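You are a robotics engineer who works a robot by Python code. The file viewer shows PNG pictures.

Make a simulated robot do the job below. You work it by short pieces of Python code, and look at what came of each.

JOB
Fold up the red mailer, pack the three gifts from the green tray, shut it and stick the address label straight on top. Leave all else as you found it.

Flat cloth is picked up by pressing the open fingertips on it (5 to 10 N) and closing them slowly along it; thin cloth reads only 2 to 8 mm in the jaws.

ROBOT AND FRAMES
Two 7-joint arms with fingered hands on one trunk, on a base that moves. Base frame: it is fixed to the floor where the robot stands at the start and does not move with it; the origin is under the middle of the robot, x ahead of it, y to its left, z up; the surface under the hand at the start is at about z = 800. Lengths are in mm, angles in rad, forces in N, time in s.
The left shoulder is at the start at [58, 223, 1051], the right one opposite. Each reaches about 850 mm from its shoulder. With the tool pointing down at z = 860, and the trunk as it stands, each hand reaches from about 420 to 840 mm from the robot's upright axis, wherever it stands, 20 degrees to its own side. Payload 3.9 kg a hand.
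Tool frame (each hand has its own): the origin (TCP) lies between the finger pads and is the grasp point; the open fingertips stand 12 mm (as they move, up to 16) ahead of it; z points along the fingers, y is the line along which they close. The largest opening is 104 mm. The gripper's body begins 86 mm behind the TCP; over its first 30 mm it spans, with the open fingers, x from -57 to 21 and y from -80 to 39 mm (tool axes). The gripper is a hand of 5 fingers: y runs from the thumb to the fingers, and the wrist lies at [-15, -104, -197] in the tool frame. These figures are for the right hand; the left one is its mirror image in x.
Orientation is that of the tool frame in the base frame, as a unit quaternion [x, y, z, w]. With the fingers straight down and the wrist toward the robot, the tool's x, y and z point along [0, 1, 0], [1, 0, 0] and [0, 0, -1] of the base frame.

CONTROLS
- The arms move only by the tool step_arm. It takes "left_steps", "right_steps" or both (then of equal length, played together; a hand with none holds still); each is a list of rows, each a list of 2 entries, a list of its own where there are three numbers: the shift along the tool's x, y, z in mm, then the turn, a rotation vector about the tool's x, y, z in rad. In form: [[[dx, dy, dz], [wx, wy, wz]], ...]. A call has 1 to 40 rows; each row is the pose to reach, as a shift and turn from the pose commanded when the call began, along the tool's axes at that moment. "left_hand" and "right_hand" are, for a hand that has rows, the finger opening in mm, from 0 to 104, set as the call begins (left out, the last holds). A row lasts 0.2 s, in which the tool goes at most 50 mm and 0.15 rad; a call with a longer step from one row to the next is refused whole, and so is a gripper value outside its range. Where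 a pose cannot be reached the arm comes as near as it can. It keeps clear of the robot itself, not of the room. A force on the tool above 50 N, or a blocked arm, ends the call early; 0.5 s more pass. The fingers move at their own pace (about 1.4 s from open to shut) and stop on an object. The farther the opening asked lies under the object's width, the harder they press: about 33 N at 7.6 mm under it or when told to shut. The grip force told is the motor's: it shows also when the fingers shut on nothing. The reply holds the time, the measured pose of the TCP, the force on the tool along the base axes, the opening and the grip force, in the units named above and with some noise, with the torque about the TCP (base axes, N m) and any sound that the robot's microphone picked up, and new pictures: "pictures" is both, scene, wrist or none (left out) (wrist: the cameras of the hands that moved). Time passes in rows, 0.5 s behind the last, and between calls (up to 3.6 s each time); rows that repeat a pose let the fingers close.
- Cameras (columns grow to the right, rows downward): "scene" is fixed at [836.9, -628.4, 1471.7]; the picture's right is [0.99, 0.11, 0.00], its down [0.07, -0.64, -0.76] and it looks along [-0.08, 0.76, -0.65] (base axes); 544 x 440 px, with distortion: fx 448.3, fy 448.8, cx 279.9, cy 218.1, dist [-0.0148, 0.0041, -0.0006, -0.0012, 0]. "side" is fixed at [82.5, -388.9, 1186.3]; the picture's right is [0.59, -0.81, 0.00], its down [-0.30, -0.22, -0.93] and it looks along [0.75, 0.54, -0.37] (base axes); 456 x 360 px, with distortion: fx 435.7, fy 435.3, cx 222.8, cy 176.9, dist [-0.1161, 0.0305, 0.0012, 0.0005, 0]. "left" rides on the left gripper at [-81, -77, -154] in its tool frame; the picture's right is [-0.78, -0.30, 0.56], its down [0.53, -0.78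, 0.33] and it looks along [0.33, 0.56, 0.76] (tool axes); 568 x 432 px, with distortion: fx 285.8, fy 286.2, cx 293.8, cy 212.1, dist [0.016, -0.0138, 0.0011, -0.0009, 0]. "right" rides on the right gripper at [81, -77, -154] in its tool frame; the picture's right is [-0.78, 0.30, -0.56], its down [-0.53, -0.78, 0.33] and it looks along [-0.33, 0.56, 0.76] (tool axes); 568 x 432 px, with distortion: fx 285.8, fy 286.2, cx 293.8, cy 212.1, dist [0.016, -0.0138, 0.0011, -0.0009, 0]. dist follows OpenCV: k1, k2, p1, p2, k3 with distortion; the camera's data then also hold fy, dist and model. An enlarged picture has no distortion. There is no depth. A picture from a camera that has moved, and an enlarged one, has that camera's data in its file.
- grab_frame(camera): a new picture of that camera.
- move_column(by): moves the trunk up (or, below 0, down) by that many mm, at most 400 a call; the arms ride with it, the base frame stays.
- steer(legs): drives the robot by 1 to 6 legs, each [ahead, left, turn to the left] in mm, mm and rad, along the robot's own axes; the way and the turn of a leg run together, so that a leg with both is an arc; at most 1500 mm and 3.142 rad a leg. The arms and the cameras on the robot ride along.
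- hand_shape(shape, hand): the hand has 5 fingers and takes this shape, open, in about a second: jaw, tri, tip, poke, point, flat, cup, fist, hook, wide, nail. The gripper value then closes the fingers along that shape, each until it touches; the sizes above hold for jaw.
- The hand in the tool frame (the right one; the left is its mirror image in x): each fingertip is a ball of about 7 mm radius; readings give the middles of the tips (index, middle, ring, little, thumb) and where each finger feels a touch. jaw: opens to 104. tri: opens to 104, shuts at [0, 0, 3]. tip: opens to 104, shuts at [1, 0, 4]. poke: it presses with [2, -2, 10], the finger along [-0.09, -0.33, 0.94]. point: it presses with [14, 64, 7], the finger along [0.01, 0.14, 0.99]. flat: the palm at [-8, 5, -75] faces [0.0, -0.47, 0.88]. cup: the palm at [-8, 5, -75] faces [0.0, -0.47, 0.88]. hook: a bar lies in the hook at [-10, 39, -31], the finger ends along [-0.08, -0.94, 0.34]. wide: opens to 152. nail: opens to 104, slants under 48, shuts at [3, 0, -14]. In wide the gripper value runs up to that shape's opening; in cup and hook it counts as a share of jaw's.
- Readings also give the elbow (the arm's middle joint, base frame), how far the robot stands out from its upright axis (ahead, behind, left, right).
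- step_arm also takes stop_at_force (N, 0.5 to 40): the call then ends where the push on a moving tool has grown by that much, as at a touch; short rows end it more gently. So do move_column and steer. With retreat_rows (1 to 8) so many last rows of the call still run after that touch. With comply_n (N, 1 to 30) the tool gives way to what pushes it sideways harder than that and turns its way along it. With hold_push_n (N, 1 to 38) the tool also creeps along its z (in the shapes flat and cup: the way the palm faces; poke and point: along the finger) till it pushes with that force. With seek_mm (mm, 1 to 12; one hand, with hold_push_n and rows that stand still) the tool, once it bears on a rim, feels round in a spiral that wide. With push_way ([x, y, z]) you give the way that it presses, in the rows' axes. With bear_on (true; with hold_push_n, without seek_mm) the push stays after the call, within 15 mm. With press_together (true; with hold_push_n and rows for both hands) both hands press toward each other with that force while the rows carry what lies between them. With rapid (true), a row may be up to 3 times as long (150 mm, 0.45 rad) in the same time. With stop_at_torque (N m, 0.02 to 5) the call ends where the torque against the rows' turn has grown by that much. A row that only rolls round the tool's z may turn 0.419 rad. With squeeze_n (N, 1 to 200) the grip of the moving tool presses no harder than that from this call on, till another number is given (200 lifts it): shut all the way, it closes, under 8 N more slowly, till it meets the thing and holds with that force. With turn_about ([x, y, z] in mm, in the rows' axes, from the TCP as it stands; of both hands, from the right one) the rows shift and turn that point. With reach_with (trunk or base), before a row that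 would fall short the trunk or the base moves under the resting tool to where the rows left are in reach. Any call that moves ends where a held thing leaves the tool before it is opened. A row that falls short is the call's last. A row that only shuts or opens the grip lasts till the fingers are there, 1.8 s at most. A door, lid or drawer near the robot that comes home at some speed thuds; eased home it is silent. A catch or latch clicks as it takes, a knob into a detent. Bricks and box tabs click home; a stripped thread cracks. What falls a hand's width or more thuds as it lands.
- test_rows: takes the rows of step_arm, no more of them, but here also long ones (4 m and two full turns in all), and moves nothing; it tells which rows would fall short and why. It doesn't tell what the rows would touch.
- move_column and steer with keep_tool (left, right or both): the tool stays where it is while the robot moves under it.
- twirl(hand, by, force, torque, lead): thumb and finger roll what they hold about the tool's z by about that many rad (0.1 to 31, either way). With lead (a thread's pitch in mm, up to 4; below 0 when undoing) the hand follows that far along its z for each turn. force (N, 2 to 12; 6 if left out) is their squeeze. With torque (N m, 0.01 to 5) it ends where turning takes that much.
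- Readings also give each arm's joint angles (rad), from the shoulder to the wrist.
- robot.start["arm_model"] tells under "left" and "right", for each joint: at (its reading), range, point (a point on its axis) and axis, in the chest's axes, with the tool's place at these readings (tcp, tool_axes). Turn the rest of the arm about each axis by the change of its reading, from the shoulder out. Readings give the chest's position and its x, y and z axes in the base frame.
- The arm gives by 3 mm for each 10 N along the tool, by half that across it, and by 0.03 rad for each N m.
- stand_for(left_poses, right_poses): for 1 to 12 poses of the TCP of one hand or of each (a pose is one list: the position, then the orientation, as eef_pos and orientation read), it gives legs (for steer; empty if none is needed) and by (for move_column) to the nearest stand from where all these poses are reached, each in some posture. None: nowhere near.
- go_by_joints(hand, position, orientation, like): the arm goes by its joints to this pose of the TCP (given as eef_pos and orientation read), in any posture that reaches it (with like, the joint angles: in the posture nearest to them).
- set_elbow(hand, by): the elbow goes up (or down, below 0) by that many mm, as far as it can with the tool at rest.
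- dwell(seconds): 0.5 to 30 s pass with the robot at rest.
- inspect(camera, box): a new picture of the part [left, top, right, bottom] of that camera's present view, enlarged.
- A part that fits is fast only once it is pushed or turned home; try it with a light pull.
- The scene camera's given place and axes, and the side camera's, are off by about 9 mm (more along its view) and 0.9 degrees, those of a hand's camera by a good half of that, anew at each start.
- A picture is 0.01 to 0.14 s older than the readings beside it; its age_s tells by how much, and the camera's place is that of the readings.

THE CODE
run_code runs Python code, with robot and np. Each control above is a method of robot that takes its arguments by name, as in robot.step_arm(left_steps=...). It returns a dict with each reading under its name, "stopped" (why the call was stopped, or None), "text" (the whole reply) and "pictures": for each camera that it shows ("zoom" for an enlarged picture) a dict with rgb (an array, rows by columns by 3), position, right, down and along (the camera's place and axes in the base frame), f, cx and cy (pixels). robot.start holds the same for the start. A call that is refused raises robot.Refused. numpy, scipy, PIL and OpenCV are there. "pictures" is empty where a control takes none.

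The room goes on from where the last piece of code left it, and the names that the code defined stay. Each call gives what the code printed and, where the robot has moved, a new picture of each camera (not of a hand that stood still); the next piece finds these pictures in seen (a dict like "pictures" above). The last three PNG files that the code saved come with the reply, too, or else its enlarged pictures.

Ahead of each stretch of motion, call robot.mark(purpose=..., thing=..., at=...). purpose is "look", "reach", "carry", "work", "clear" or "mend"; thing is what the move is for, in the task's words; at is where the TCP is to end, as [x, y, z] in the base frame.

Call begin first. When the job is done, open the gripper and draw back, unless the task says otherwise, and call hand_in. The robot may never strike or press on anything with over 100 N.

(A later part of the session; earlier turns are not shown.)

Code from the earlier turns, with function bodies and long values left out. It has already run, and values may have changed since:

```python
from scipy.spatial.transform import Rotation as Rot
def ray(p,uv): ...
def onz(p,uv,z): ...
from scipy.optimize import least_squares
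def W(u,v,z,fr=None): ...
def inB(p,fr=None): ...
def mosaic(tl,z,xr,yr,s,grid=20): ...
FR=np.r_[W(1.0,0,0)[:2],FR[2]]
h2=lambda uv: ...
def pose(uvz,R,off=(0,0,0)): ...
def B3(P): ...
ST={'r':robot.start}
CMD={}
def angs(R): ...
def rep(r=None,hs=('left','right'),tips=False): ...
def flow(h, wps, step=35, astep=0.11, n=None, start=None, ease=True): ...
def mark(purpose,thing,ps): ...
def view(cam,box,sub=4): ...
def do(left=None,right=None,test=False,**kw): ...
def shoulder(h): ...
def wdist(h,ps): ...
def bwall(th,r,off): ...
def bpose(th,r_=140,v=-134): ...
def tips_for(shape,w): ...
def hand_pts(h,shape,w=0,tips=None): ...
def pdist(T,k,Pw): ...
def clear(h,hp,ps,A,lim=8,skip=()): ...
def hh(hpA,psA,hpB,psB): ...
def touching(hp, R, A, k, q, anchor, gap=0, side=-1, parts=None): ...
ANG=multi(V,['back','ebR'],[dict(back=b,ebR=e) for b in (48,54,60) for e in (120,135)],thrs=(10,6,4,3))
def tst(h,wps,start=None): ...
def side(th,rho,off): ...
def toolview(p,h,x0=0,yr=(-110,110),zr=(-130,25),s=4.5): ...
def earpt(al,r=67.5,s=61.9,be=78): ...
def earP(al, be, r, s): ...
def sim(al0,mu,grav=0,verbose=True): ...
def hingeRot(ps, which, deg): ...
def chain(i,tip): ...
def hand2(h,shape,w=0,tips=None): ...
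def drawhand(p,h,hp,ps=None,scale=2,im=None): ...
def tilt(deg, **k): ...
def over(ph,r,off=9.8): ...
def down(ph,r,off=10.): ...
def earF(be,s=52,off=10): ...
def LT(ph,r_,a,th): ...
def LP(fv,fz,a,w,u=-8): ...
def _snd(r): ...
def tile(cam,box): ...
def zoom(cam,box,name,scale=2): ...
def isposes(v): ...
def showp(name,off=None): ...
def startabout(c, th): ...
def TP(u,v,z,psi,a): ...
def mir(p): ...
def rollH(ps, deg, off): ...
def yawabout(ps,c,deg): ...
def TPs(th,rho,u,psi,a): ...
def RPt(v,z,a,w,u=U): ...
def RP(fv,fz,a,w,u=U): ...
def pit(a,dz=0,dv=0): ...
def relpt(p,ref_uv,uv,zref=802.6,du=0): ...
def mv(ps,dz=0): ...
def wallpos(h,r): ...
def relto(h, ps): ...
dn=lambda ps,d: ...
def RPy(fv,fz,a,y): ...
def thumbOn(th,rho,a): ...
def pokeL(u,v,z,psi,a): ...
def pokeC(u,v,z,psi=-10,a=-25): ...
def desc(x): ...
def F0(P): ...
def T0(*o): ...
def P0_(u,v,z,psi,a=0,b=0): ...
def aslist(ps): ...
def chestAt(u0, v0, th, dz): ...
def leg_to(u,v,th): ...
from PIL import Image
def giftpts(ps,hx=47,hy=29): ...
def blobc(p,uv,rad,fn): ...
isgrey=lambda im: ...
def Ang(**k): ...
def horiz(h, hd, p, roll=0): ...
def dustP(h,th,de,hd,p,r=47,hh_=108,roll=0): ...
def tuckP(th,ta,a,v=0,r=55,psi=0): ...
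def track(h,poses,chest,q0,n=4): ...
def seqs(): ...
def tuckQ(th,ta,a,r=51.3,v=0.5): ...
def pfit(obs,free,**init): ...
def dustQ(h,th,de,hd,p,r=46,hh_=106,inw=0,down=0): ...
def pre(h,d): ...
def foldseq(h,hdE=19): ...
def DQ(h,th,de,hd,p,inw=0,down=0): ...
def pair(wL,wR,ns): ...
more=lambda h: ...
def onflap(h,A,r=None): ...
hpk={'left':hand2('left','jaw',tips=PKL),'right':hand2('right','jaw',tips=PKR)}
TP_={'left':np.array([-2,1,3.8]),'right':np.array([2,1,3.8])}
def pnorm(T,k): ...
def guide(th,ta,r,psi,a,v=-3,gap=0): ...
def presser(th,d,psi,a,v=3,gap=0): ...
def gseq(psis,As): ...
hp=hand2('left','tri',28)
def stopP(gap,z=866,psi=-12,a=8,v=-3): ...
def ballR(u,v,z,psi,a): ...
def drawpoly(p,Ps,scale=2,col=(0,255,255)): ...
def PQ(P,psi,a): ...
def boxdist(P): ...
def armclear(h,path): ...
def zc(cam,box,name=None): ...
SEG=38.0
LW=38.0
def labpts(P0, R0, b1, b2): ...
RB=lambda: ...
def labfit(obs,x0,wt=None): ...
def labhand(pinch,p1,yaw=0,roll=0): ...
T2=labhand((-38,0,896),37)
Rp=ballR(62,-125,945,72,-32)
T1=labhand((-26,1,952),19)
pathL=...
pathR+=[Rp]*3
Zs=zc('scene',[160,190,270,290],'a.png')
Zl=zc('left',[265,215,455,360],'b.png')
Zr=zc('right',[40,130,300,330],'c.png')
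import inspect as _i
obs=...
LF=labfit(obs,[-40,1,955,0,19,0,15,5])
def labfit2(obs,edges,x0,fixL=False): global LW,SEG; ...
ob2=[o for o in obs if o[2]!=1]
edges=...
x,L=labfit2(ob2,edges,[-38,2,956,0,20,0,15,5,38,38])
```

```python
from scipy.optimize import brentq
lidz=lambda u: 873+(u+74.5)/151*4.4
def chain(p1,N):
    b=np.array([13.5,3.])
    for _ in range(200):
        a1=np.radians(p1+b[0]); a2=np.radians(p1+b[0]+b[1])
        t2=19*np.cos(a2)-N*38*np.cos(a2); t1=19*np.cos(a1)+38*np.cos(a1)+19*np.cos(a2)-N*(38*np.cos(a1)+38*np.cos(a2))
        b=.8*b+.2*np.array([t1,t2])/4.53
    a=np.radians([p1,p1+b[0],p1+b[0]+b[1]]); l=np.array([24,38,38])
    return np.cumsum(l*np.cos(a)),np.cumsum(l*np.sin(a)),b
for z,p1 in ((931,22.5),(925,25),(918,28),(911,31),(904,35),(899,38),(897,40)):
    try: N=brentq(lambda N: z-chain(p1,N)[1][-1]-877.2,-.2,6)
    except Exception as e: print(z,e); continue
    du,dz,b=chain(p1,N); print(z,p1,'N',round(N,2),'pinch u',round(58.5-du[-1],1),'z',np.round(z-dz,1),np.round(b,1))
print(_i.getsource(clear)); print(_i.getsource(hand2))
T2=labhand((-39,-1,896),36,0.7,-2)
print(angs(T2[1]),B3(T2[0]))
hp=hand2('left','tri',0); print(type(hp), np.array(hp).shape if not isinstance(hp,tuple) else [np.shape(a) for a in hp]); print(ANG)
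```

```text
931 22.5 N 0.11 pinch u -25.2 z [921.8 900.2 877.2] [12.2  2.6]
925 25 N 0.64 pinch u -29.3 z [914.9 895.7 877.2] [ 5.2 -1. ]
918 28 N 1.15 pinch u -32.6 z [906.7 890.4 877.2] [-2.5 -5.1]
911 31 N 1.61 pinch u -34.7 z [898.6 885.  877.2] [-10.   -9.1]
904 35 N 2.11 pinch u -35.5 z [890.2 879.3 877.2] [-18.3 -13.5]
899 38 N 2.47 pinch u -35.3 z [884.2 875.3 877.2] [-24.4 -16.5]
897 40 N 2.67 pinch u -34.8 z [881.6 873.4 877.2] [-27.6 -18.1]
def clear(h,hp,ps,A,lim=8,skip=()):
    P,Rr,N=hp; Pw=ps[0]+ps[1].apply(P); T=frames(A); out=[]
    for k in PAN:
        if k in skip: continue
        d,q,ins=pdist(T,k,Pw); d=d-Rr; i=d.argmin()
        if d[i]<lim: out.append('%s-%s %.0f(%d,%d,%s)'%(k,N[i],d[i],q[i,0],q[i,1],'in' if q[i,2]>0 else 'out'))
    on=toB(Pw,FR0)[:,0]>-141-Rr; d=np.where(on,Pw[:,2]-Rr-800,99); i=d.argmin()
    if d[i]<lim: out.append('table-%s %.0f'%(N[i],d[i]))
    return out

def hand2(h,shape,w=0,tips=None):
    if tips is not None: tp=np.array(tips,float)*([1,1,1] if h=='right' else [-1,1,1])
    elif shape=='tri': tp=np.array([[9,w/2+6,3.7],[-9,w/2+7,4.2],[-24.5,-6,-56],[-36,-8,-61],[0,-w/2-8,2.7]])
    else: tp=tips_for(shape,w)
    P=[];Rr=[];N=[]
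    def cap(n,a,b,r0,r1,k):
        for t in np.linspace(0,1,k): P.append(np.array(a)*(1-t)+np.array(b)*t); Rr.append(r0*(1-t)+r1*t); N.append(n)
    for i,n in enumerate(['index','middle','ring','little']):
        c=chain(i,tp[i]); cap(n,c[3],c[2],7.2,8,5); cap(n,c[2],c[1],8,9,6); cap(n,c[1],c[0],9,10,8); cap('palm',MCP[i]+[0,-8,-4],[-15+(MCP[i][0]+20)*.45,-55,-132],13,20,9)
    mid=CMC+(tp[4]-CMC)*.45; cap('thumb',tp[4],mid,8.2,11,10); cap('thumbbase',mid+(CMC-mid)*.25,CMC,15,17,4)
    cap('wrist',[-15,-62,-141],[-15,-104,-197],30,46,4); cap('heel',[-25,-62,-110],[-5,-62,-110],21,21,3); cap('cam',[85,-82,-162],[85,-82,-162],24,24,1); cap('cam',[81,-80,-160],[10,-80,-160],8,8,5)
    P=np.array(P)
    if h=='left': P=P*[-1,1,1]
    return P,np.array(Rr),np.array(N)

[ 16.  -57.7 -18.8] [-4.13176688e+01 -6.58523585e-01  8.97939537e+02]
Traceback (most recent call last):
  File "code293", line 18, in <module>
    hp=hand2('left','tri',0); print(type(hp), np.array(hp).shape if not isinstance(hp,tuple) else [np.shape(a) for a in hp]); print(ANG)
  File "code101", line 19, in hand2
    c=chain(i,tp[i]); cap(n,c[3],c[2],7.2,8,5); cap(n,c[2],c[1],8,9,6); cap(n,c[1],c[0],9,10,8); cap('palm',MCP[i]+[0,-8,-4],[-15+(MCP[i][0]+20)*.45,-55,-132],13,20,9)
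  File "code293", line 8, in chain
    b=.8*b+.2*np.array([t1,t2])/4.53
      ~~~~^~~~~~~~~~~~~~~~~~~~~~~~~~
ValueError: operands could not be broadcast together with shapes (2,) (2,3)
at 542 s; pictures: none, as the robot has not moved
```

```python
import linecache,ast
labchain=chain
found=[]
for k,v in list(linecache.cache.items()):
    if str(k).startswith('code') and len(v)==4:
        src=''.join(v[2])
        if 'def chain(' in src:
            for nd in ast.parse(src).body:
                if isinstance(nd,ast.FunctionDef) and nd.name=='chain': found.append((k,ast.get_source_segment(src,nd)))
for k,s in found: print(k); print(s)
src=[s for k,s in found if 'def chain(p1' not in s][-1]; exec(src,globals())
hp=hand2('left','tri',0); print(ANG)
def handgap(pL,pR,hl=None,hr=None):
    hl=hl or hand2('left','tri',0); hr=hr or hpk['right']
    A=pL[0]+pL[1].apply(hl[0]); Bq=pR[0]+pR[1].apply(hr[0])
    d=np.linalg.norm(A[:,None]-Bq[None],axis=2)-hl[1][:,None]-hr[1][None]; i,j=np.unravel_index(d.argmin(),d.shape)
    return round(d[i,j],1),hl[2][i],hr[2][j]
def lowpts(h,hp,ps):
    P=B3(ps[0]+ps[1].apply(hp[0])); r=hp[1]; out={}
    over=(P[:,0]>-84-r)&(P[:,0]<80+r)&(abs(P[:,1])<115+r)
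    top=np.where(P[:,0]<-72,877.5,lidz(P[:,0]))
    d=np.where(over,P[:,2]-r-top,99)
    for n in np.unique(hp[2]):
        m=hp[2]==n
        if d[m].min()<25: out[str(n)]=round(float(d[m].min()),1)
    return out
for z,p in ((896,36),(896,32),(899,32),(899,28)):
    T2=labhand((-38.5,-1,z),p,0.7,-2); print(z,p,angs(T2[1]),lowpts('left',hp,T2),clear('left',hp,T2,ANG,25),[handgap(T2,ballR(u,0,884,72,-35)) for u in (40,20,0)])
```

```text
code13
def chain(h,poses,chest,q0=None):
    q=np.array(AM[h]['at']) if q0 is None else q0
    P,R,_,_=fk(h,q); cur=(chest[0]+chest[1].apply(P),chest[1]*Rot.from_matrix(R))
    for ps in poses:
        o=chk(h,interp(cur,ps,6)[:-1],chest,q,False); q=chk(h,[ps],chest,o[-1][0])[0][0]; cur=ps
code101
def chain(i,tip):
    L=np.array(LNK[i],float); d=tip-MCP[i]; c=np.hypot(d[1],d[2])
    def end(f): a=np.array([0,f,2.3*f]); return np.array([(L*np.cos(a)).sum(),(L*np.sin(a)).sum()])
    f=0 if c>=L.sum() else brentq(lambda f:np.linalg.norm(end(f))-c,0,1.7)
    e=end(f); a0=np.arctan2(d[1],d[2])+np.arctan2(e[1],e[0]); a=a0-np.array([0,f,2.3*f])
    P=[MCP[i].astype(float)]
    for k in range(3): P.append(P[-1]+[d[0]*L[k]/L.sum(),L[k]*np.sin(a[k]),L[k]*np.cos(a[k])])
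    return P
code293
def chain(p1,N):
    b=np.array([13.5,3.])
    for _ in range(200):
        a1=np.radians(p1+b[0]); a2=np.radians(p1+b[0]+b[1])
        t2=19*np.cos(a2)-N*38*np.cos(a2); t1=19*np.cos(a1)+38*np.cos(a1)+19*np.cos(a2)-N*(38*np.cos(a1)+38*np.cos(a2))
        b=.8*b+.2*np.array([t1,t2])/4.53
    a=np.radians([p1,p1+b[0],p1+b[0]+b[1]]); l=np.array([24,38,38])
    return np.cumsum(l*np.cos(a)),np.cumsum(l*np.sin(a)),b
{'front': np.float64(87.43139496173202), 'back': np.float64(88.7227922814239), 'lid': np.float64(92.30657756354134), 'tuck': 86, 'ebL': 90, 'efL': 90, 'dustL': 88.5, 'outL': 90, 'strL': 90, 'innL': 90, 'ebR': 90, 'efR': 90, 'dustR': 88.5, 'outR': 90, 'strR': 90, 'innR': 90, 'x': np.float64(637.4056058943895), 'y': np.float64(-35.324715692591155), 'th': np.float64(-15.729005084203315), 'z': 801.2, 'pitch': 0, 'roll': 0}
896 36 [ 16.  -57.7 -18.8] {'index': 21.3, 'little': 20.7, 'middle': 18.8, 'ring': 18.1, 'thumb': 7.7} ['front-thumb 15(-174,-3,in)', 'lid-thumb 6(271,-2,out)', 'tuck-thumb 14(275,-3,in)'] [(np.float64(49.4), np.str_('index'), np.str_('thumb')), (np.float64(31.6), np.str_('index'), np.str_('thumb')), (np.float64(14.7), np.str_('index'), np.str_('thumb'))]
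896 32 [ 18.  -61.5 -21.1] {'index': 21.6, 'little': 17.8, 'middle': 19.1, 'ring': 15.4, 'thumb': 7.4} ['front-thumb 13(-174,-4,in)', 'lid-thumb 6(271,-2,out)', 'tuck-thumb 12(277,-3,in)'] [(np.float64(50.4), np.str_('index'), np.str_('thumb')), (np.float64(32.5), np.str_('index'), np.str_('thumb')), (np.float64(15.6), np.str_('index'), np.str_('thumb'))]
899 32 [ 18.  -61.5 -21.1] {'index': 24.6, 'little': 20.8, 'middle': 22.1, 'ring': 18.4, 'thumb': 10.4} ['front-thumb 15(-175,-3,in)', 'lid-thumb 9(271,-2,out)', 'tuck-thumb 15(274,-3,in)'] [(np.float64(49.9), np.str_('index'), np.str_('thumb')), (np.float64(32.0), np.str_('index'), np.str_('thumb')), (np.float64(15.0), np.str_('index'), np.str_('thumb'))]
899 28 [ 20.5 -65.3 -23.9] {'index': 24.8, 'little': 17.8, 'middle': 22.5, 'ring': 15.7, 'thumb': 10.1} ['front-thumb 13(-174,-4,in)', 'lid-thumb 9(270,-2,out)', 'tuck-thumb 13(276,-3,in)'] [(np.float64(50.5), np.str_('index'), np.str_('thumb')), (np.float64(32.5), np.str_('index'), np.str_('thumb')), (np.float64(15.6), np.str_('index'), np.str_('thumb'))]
at 542 s; pictures: none, as the robot has not moved
```

```python
LH=lambda u,z,p,v=-1: labhand((u,v,z),p,0.7,-2)
wps=[LH(-26.5,940,19),LH(-27.3,930,19),LH(-31.4,924,21.5),LH(-34.8,917,24.5),LH(-37,910,27.5),LH(-38.2,903,30),LH(-38.8,897,31.5)]
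rows=flow('left',wps,step=6,astep=0.04)
mark('carry','address label',wps[-1])
do(left=rows,quiet=True); rep(hs=('left',),tips=True)
Zs=zc('scene',[130,130,266,240]) if False else None
Zs,_=view('scene',(-100,100,-90,90,870,910)) if False else (None,None)
```

```text
l t 544.7 tcp [-4.170e+01 -1.000e-01  8.973e+02] ang [ 18.  -62.1 -21.6] F [ 0.6 -0.6  0.4] w 0.0 g 10.0 q [0.23, 0.51, -1.33, 2.0, -1.44, -1.69, 1.75]
   tips [[-36.1, -8.4, 900.4], [-35.3, 8.3, 901.4], [-102.3, 30.1, 918.6], [-105.5, 42.6, 917.2], [-42.4, -2.5, 892.6]]
   > left_touch: [[-8.6, -1.5, 3.1], [8.5, 2.3, 3.0], -, -, [-1.4, -0.7, 3.2]]
   > left joints allow a turn about the tool's z of: [5.061, -1.92]
at 545 s; pictures: scene, left, side
```

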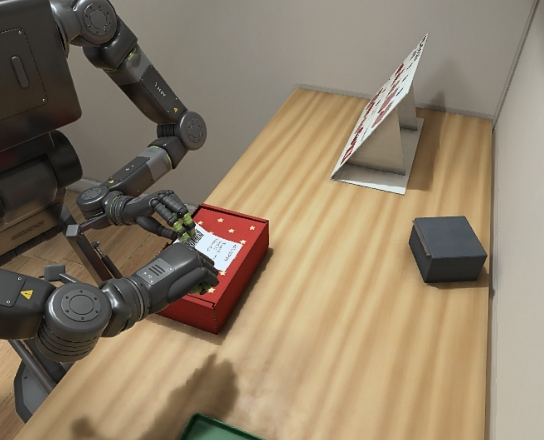

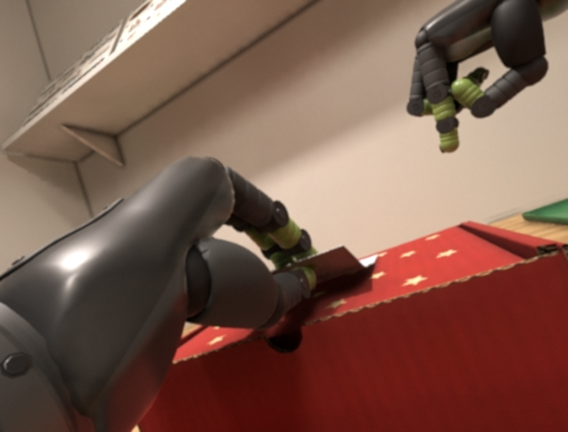

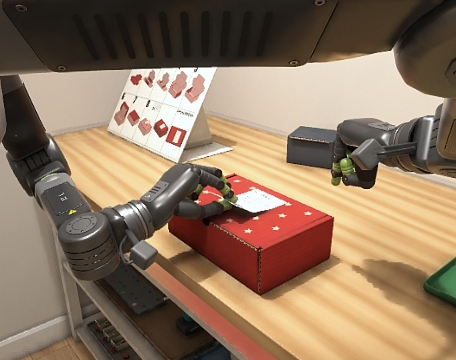

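```python
Zs=zc('scene',[165,195,280,288],'a.png'); Zd=zc('side',[195,165,315,260],'b.png'); Zr=zc('right',[0,0,568,432],'c.png')
```

```text
at 545 s; pictures: a.png, b.png, c.png
```

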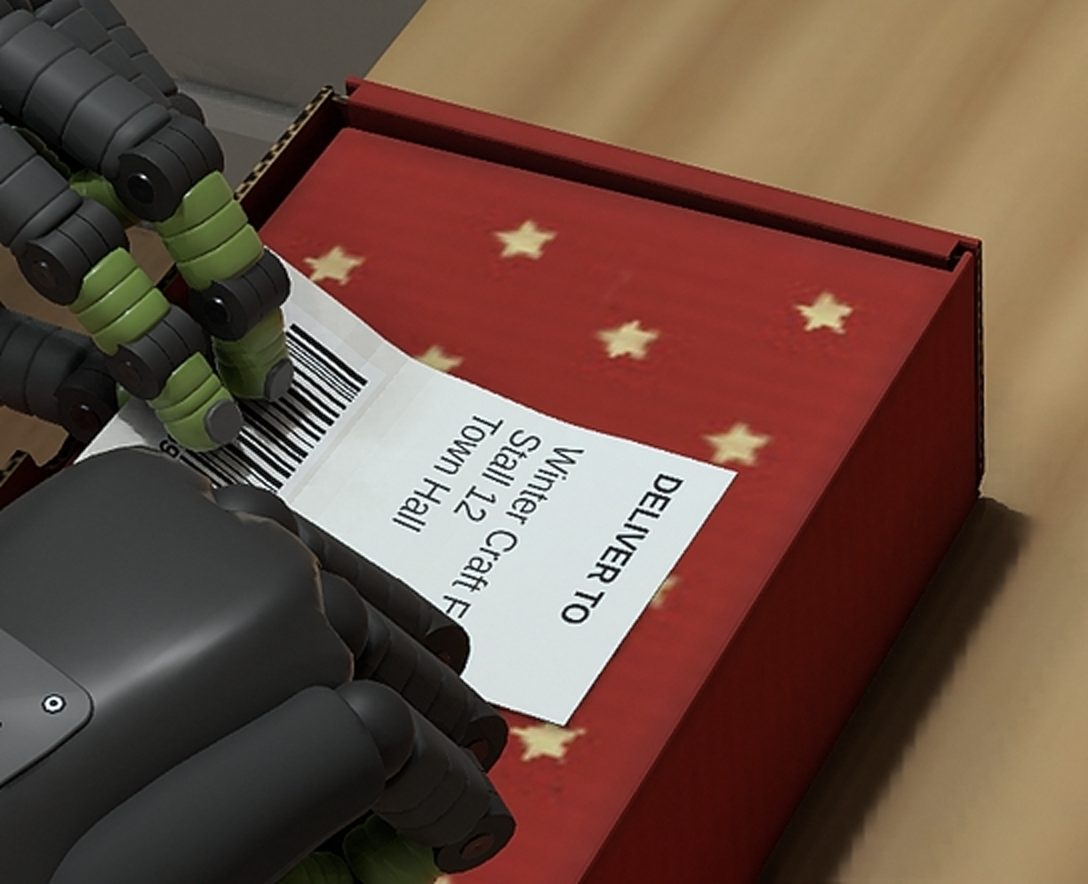

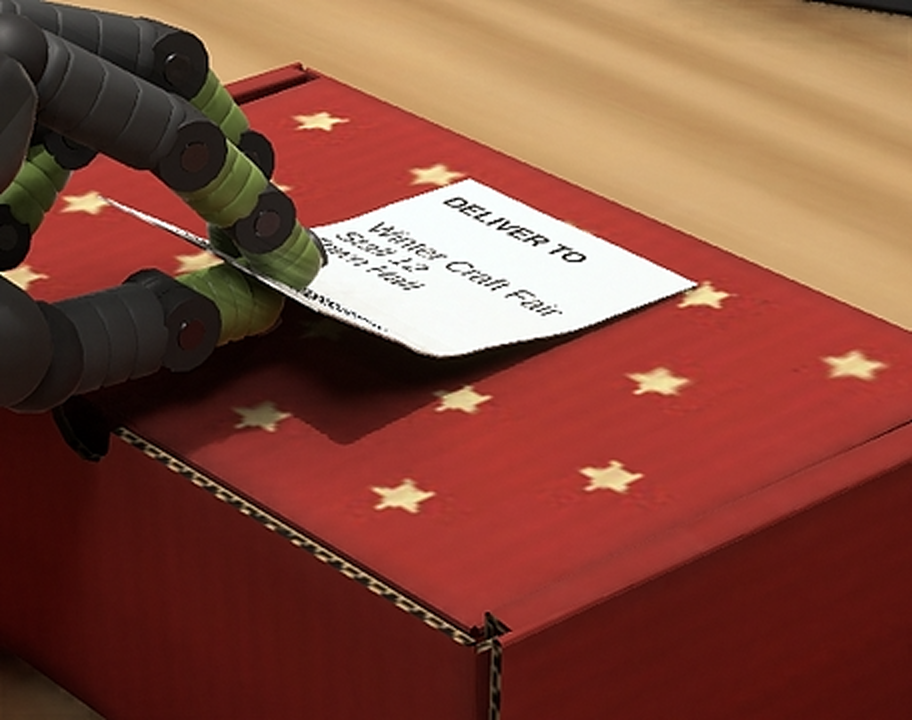

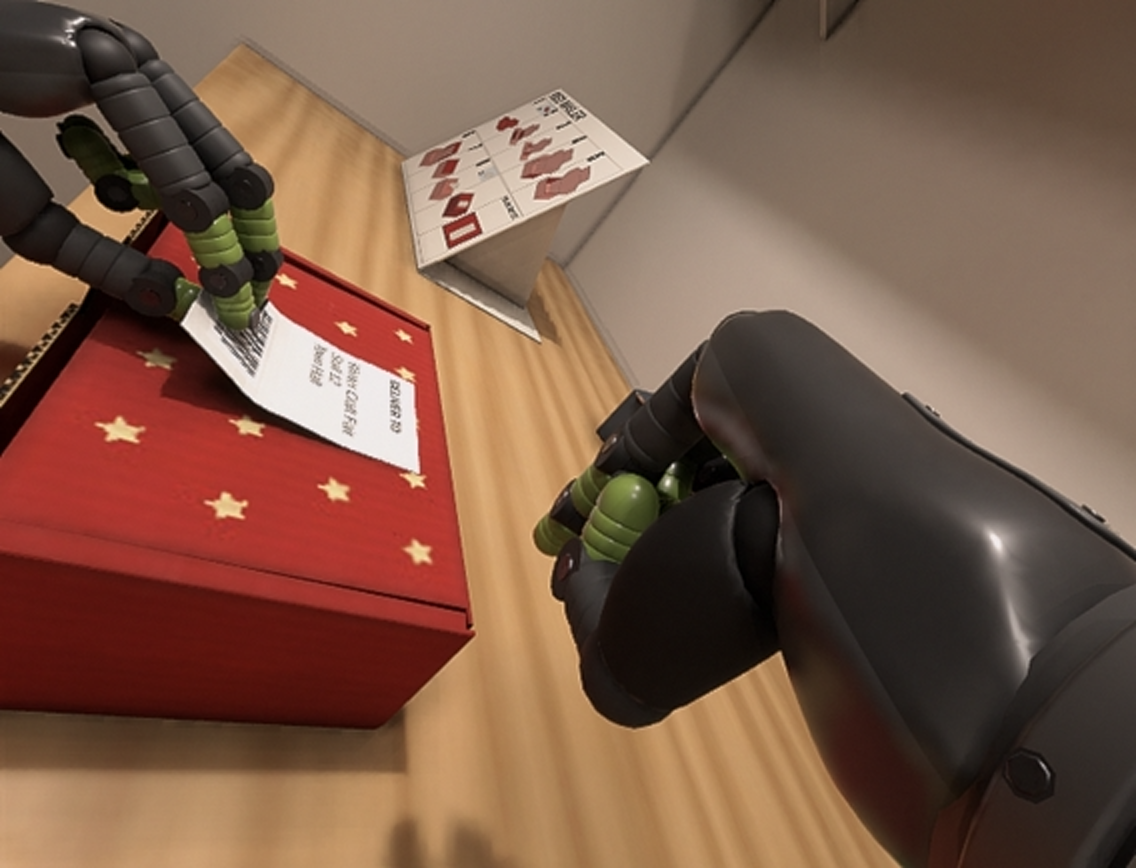

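```python
def at(p,uv,z): return B3(onz(p,h2(uv),z))
for nm,p,pts in (('scene',Zs,dict(fr=(566,724),fl=(737,473),bl=(968,255),b2=(582,883))),('side',Zd,dict(fr=(697,285),fl=(468,179),bl=(312,70),b2=(911,332))),('right',Zr,dict(fr=(418,471),fl=(415,380),bl=(428,331),b2=(469,610)))):
    o={k:at(p,v,877.4) for k,v in pts.items()}
    a=lambda P,Q: np.degrees(np.arctan2(-(Q-P)[0],(Q-P)[1]))
    print(nm,{k:np.round(v[:2],1).tolist() for k,v in o.items()},'label',round(a(o['fr'],o['fl']),1),'back',round(a(o['b2'],o['bl']),1))
ims=[np.array(mosaic([inB(p,FR)],877,(-100,100),(-130,130),3,20)) for p in (Zs,Zd,Zr)]
Image.fromarray(np.hstack(ims)).save('a.png')
```

```text
scene {'fr': [57.5, -38.8], 'fl': [58.9, 36.4], 'bl': [77.0, 116.6], 'b2': [78.0, -73.4]} label -1.1 back 0.3
side {'fr': [57.9, -38.6], 'fl': [59.1, 37.4], 'bl': [76.4, 115.9], 'b2': [76.1, -84.3]} label -0.9 back -0.1
right {'fr': [56.8, -39.2], 'fl': [60.1, 39.4], 'bl': [74.3, 108.6], 'b2': [74.7, -112.3]} label -2.4 back 0.1
at 545 s; pictures: none, as the robot has not moved
```

```python
wps=[ballR(48,-35,918,72,-34),ballR(41,-1,892,72,-35)]
print([handgap(CMD['left'],p) for p in wps], lowpts('right',hpk['right'],ballR(41,-1,880,72,-35)))
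mark('reach','address label',wps[-1])
do(right=flow('right',wps,step=25),quiet=True); rep(hs=('right',),tips=True)
mark('work','address label',ballR(41,-1,878,72,-35))
do(right=[ballR(41,-1,z,72,-35) for z in (888,885,883,881.5,880,878.5,877,875.5)],stop_at_force=6,quiet=True); rep(tips=True)
Zs=zc('scene',[165,195,280,288],'a.png'); Zd=zc('side',[195,165,315,260],'b.png'); Zr=zc('right',[100,130,400,360],'c.png')
```

```text
[(np.float64(74.2), np.str_('index'), np.str_('index')), (np.float64(53.4), np.str_('index'), np.str_('thumb'))] {'index': -3.4, 'middle': 18.3, 'ring': 21.7}
r t 547.4 tcp [ 43.3  -5.5 893. ] ang [ 72.3 -35.    0.2] F [ 0.5 -0.2  0.7] w 0.1 g 0.0 q [1.44, 0.2, -2.04, 1.26, 0.32, 0.5, 1.05]
   tips [[40.7, -4.6, 890.3], [43.0, -37.3, 928.4], [56.0, -48.2, 934.2], [66.1, -56.6, 936.9], [29.5, -28.7, 925.1]]
   > left_touch: [[-8.1, -0.8, 3.3], [8.8, 2.0, 2.8], -, -, [-1.1, -0.2, 3.3]]
   > right joints allow a turn about the tool's z of: [3.142, -3.491]
STOPPED: stopped in row 6 (right hand): the force on the tool changed by as much as was asked; the commanded pose now lies on the row's line, as far along as the tool got
l t 549.2 tcp [-4.190e+01  4.000e-01  8.974e+02] ang [ 18.  -62.2 -21.3] F [ 1.   0.5 -0.5] w 0.0 g 9.9 q [0.23, 0.51, -1.33, 2.0, -1.44, -1.69, 1.75]
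   tips [[-36.2, -7.9, 900.4], [-35.2, 9.3, 900.5], [-102.6, 30.3, 918.7], [-105.8, 42.8, 917.3], [-42.5, -2.0, 892.7]]
r t 549.2 tcp [ 42.4  -5.5 884.7] ang [ 72.3 -34.9   0.2] F [-1.  -0.1  1.5] w 0.1 g 0.0 q [1.42, 0.2, -2.04, 1.25, 0.31, 0.5, 1.04]
   tips [[41.8, -1.3, 882.6], [42.0, -37.2, 920.1], [55.1, -48.1, 925.9], [65.2, -56.5, 928.6], [28.6, -28.6, 916.8]]
   > left_touch: [[-8.1, -0.9, 2.6], [8.4, 2.1, 2.7], -, -, [-1.1, -0.1, 3.5]]
   > right_touch: [[1.9, -1.3, 7.3], -, -, -, -]
   > right joints allow a turn about the tool's z of: [3.142, -3.491]
   > stopped in row 6 (right hand): the force on the tool changed by as much as was asked; the commanded pose now lies on the row's line, as far along as the tool got
at 549 s; pictures: scene, right, side, a.png, b.png, c.png
```

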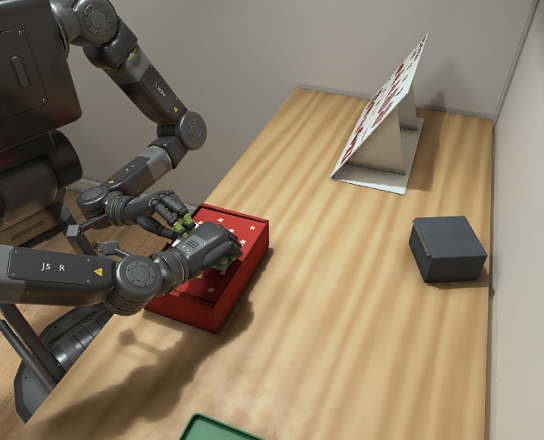

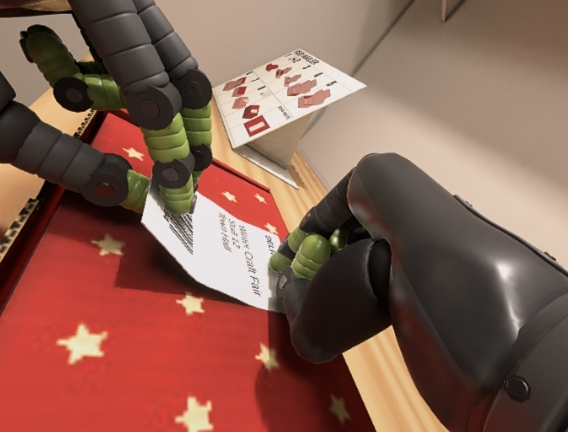

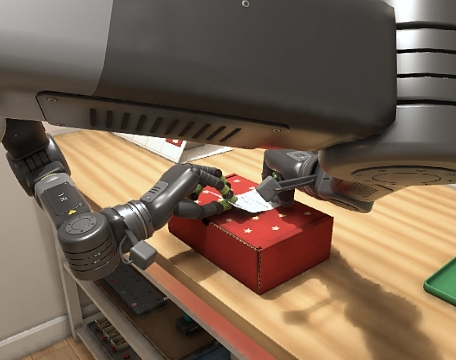

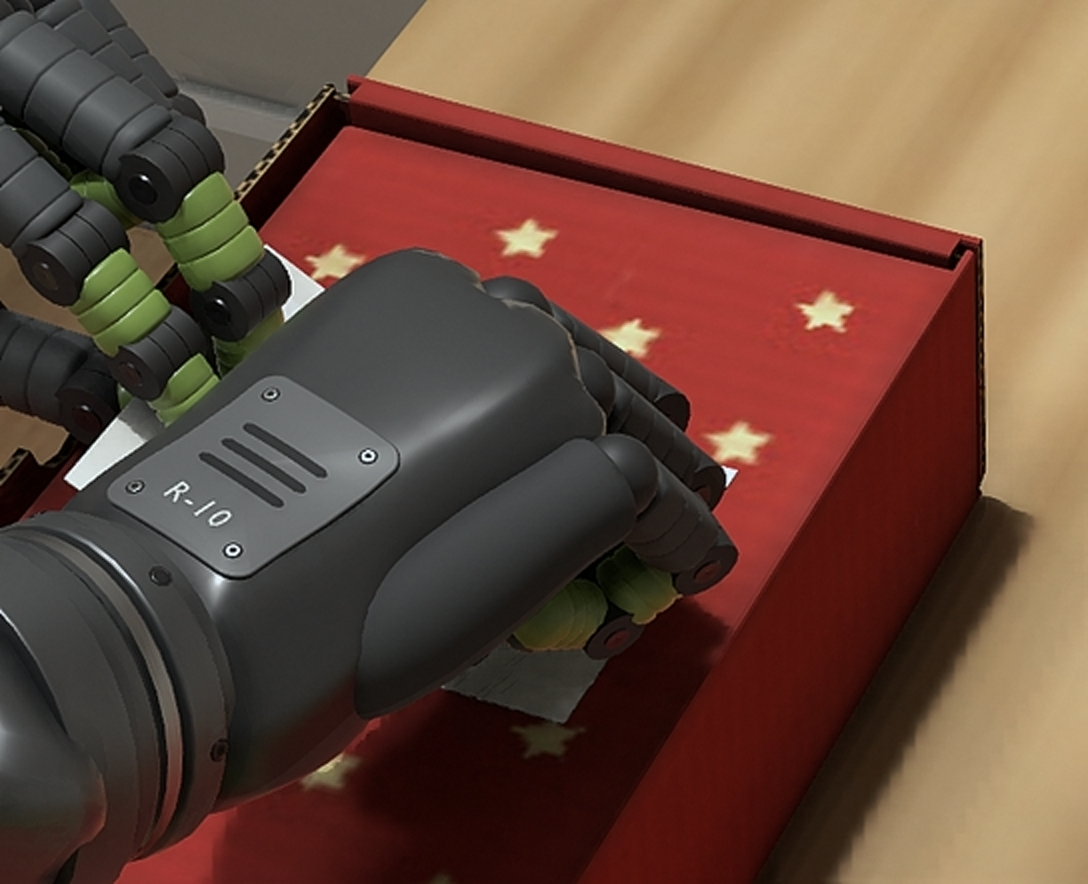

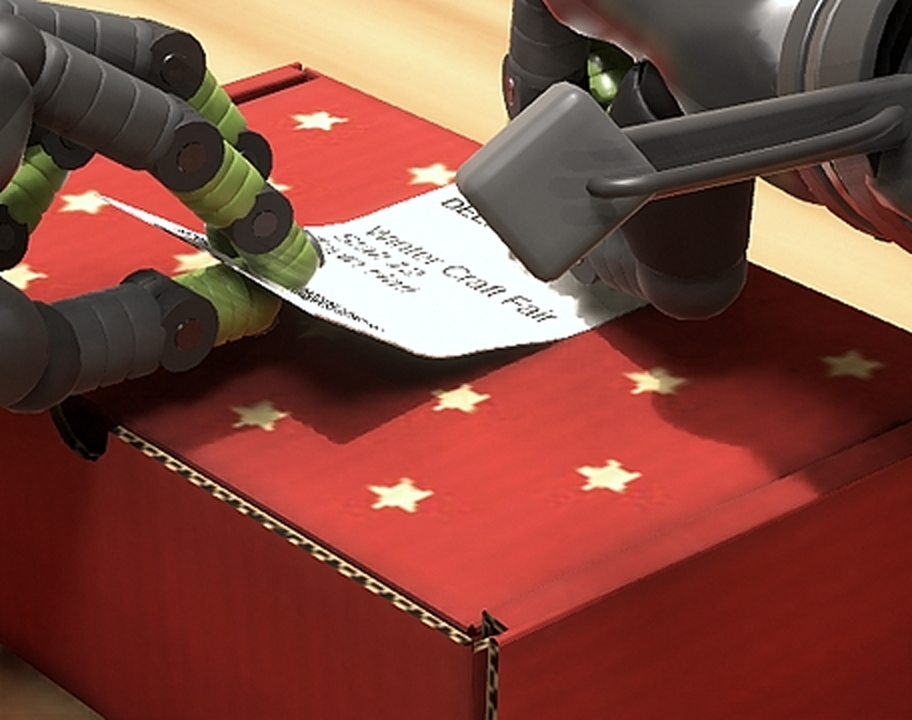

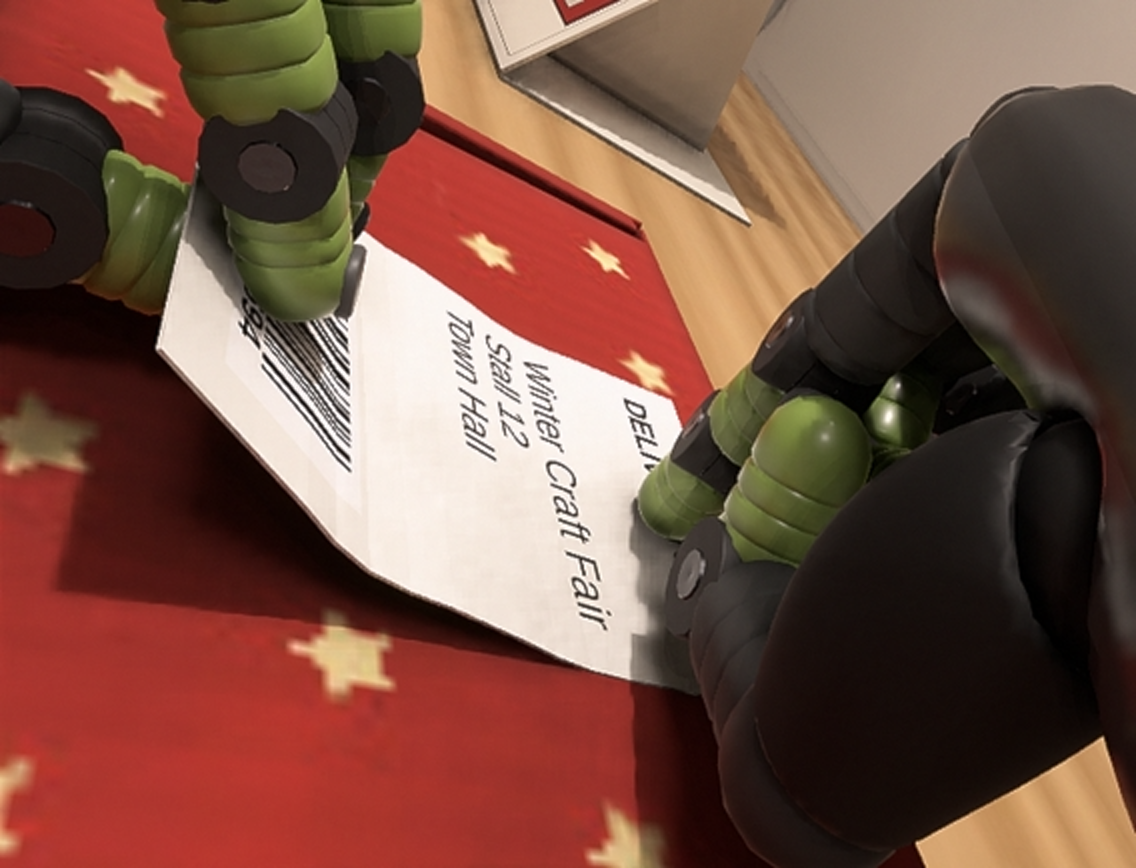

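```python
print(B3(CMD['right'][0]+CMD['right'][1].apply(TP_['right'])))
c=CMD['left']
w1=LH(-39.5,898.5,31.5); w2=LH(-62,909,31); w3=LH(-100,935,28,v=10)
Lr=[w1]*3+flow('left',[w2,w3],step=9,start=w1)
Rr_=[ballR(41,-1,z,72,-35) for z in (880,878.5,878)]
hp8=hand2('left','tri',9)
print([lowpts('left',hp8,p) for p in (w1,w2,w3)],len(Lr))
mark('clear','address label',w3)
do(left=Lr,right=Rr_,left_hand=9,quiet=True); rep(tips=True)
Zd=zc('side',[195,165,315,260],'b.png'); Zr=zc('right',[20,130,340,375],'c.png')
```

```text
[ 41.36431569  -2.03252006 882.1624072 ]
[{'little': 19.9, 'ring': 17.5, 'thumb': 6.0}, {'thumb': 14.2}, {}] 14
l t 553.1 tcp [-102.    11.8  934.4] ang [ 20.4 -65.1 -24.1] F [-0.2 -1.1  0.8] w 9.1 g 0.1 q [0.09, 0.5, -1.36, 2.13, -1.67, -1.72, 1.62]
   tips [[-95.7, 3.6, 942.0], [-93.5, 20.6, 941.3], [-163.8, 41.8, 952.2], [-166.9, 54.3, 950.6], [-104.6, 9.8, 924.7]]
r t 553.1 tcp [ 42.5  -3.9 883.6] ang [ 71.7 -35.2  -0.1] F [ 0.8 -0.1  4.1] w 0.1 g 0.0 q [1.41, 0.2, -2.03, 1.25, 0.31, 0.49, 1.03]
   tips [[41.6, -1.9, 880.8], [41.6, -35.7, 918.9], [54.5, -46.8, 924.7], [64.5, -55.4, 927.5], [28.3, -26.9, 915.5]]
   > left_touch: [-, -, -, -, [-2.5, -3.5, 0.4]]
   > right_touch: [[2.6, -2.3, 6.1], -, -, -, -]
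   > left joints allow a turn about the tool's z of: [1.396, -1.047]
   > right joints allow a turn about the tool's z of: [2.967, -3.491]
at 553 s; pictures: scene, left, side, b.png, c.png
```

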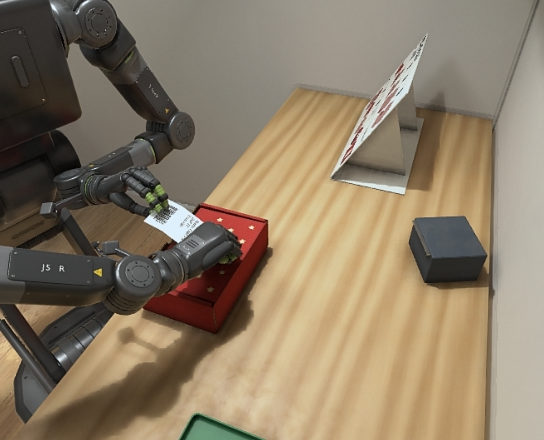

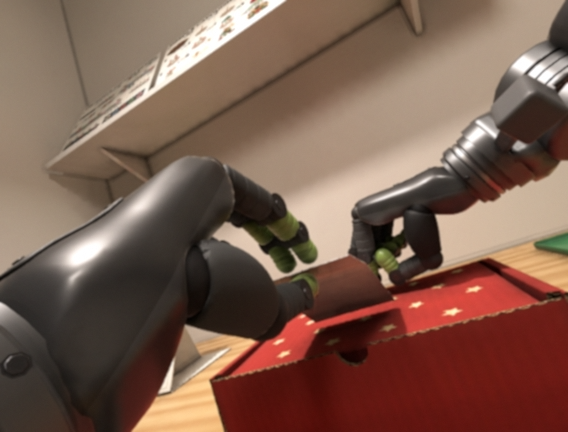

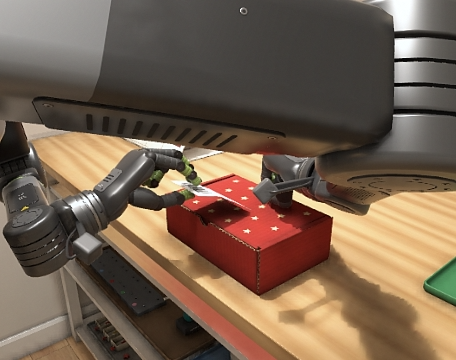

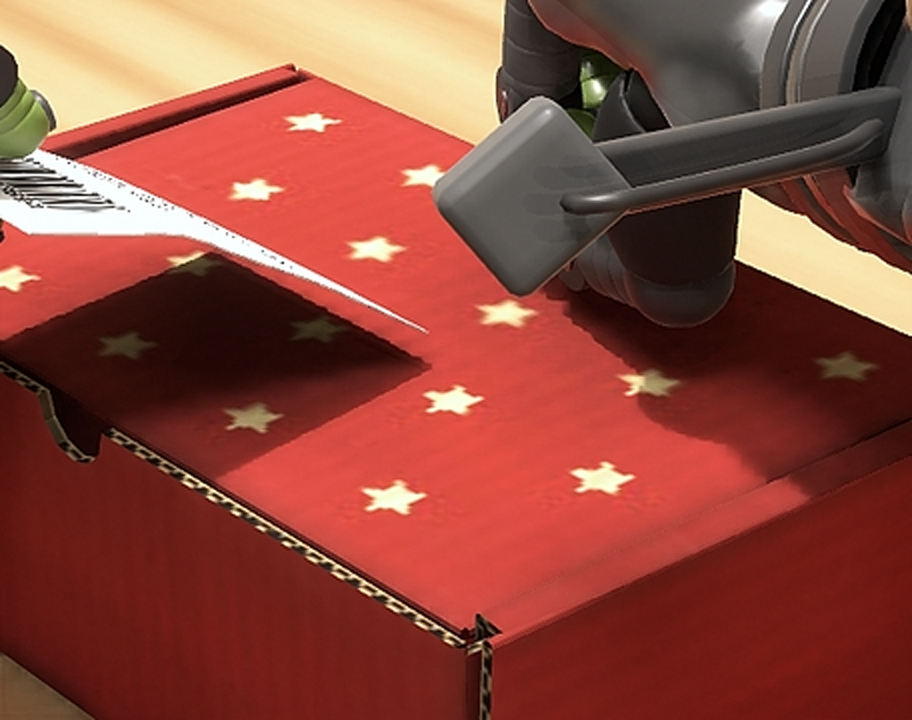

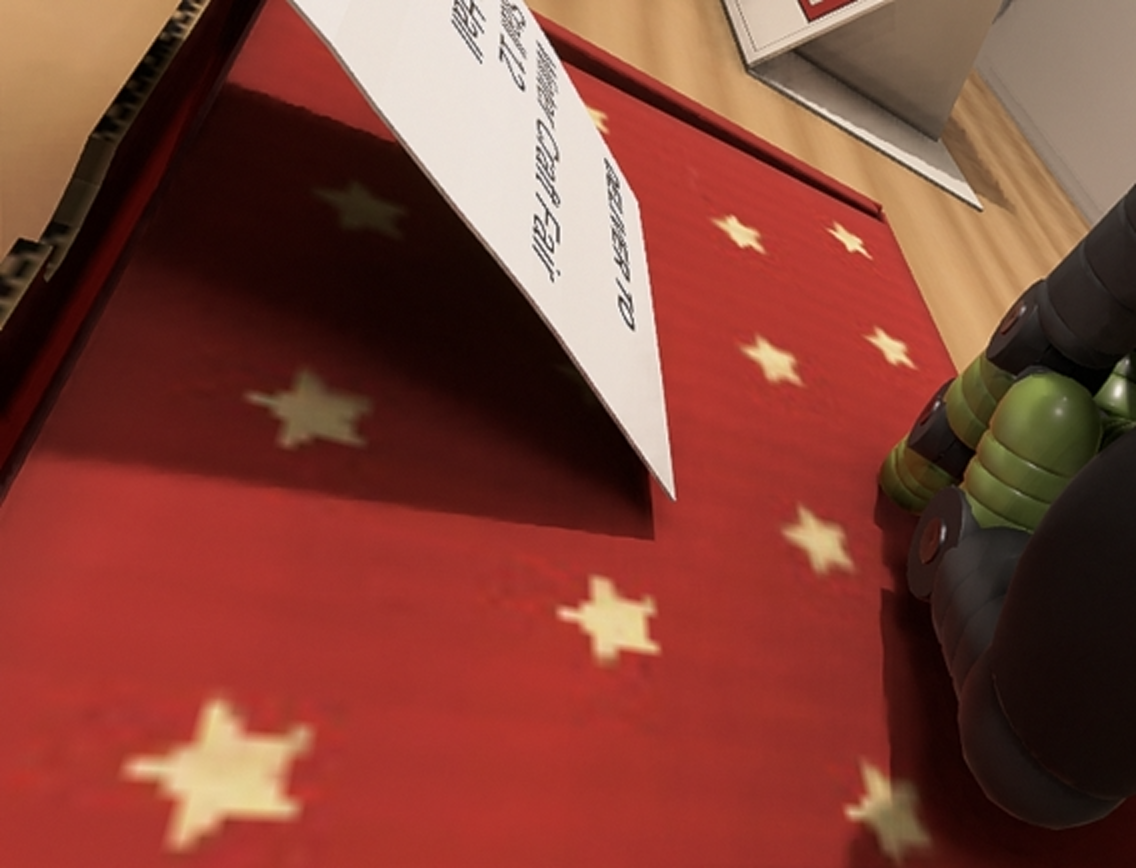

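```python
Zs=zc('scene',[130,175,245,268],'a.png'); Zd=zc('side',[150,150,270,245],'b.png'); Zl=zc('left',[240,215,420,352],'c.png'); print(ST['r']['text'])
```

```text
t: 553.1
left_eef_pos: [542.4, 3.7, 934.4]
left_orientation: [0.641, 0.53, 0.268, 0.486]
left_force: [-0.5, -1.0, 0.8]
left_moment: [-0.02, 0.02, 0.0]
left_gripper_width: 9.1
left_grip_force: 0.1
left_shape: tri
left_fingertips: [[-9.2, 8.2, 3.7], [7.7, 10.9, 4.4], [24.7, -3.8, -66.4], [37.2, -4.6, -69.8], [-0.4, -10.1, 1.5]]
left_touch: [-, -, -, -, [-2.5, -3.5, 0.4]]
left_joint angles: [0.087, 0.497, -1.363, 2.133, -1.669, -1.721, 1.623]
left_elbow: [459.5, 356.7, 909.6]
right_eef_pos: [677.3, -50.6, 883.6]
right_orientation: [0.279, 0.911, 0.289, 0.089]
right_force: [0.7, -0.3, 4.1]
right_moment: [0.02, 0.0, 0.02]
right_gripper_width: 0.1
right_grip_force: 0.0
right_shape: poke
right_fingertips: [[1.5, -0.3, 3.2], [-9.2, -4.6, -46.4], [-24.9, -6.5, -54.9], [-37.1, -9.0, -60.0], [6.2, -3.1, -41.3]]
right_touch: [[2.6, -2.3, 6.1], -, -, -, -]
right_joint angles: [1.41, 0.202, -2.028, 1.255, 0.314, 0.487, 1.03]
right_elbow: [335.2, -332.0, 1135.7]
left joints allow a turn about the tool's z of: [1.396, -1.047]
right joints allow a turn about the tool's z of: [2.967, -3.491]
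trunk travel left (down, up): [-318.0, 73.0]
robot x, y, heading: [217.3, 82.7, -0.606]
stands out: [525.0, 357.0, 429.0, 349.0]
chest position: [200.1, 97.6, 1203.8]
chest axes: [[0.8209, -0.5706, -0.0208], [0.5708, 0.8211, -0.0006], [0.0174, -0.0114, 0.9998]]
at 553 s; pictures: a.png, b.png, c.png
```

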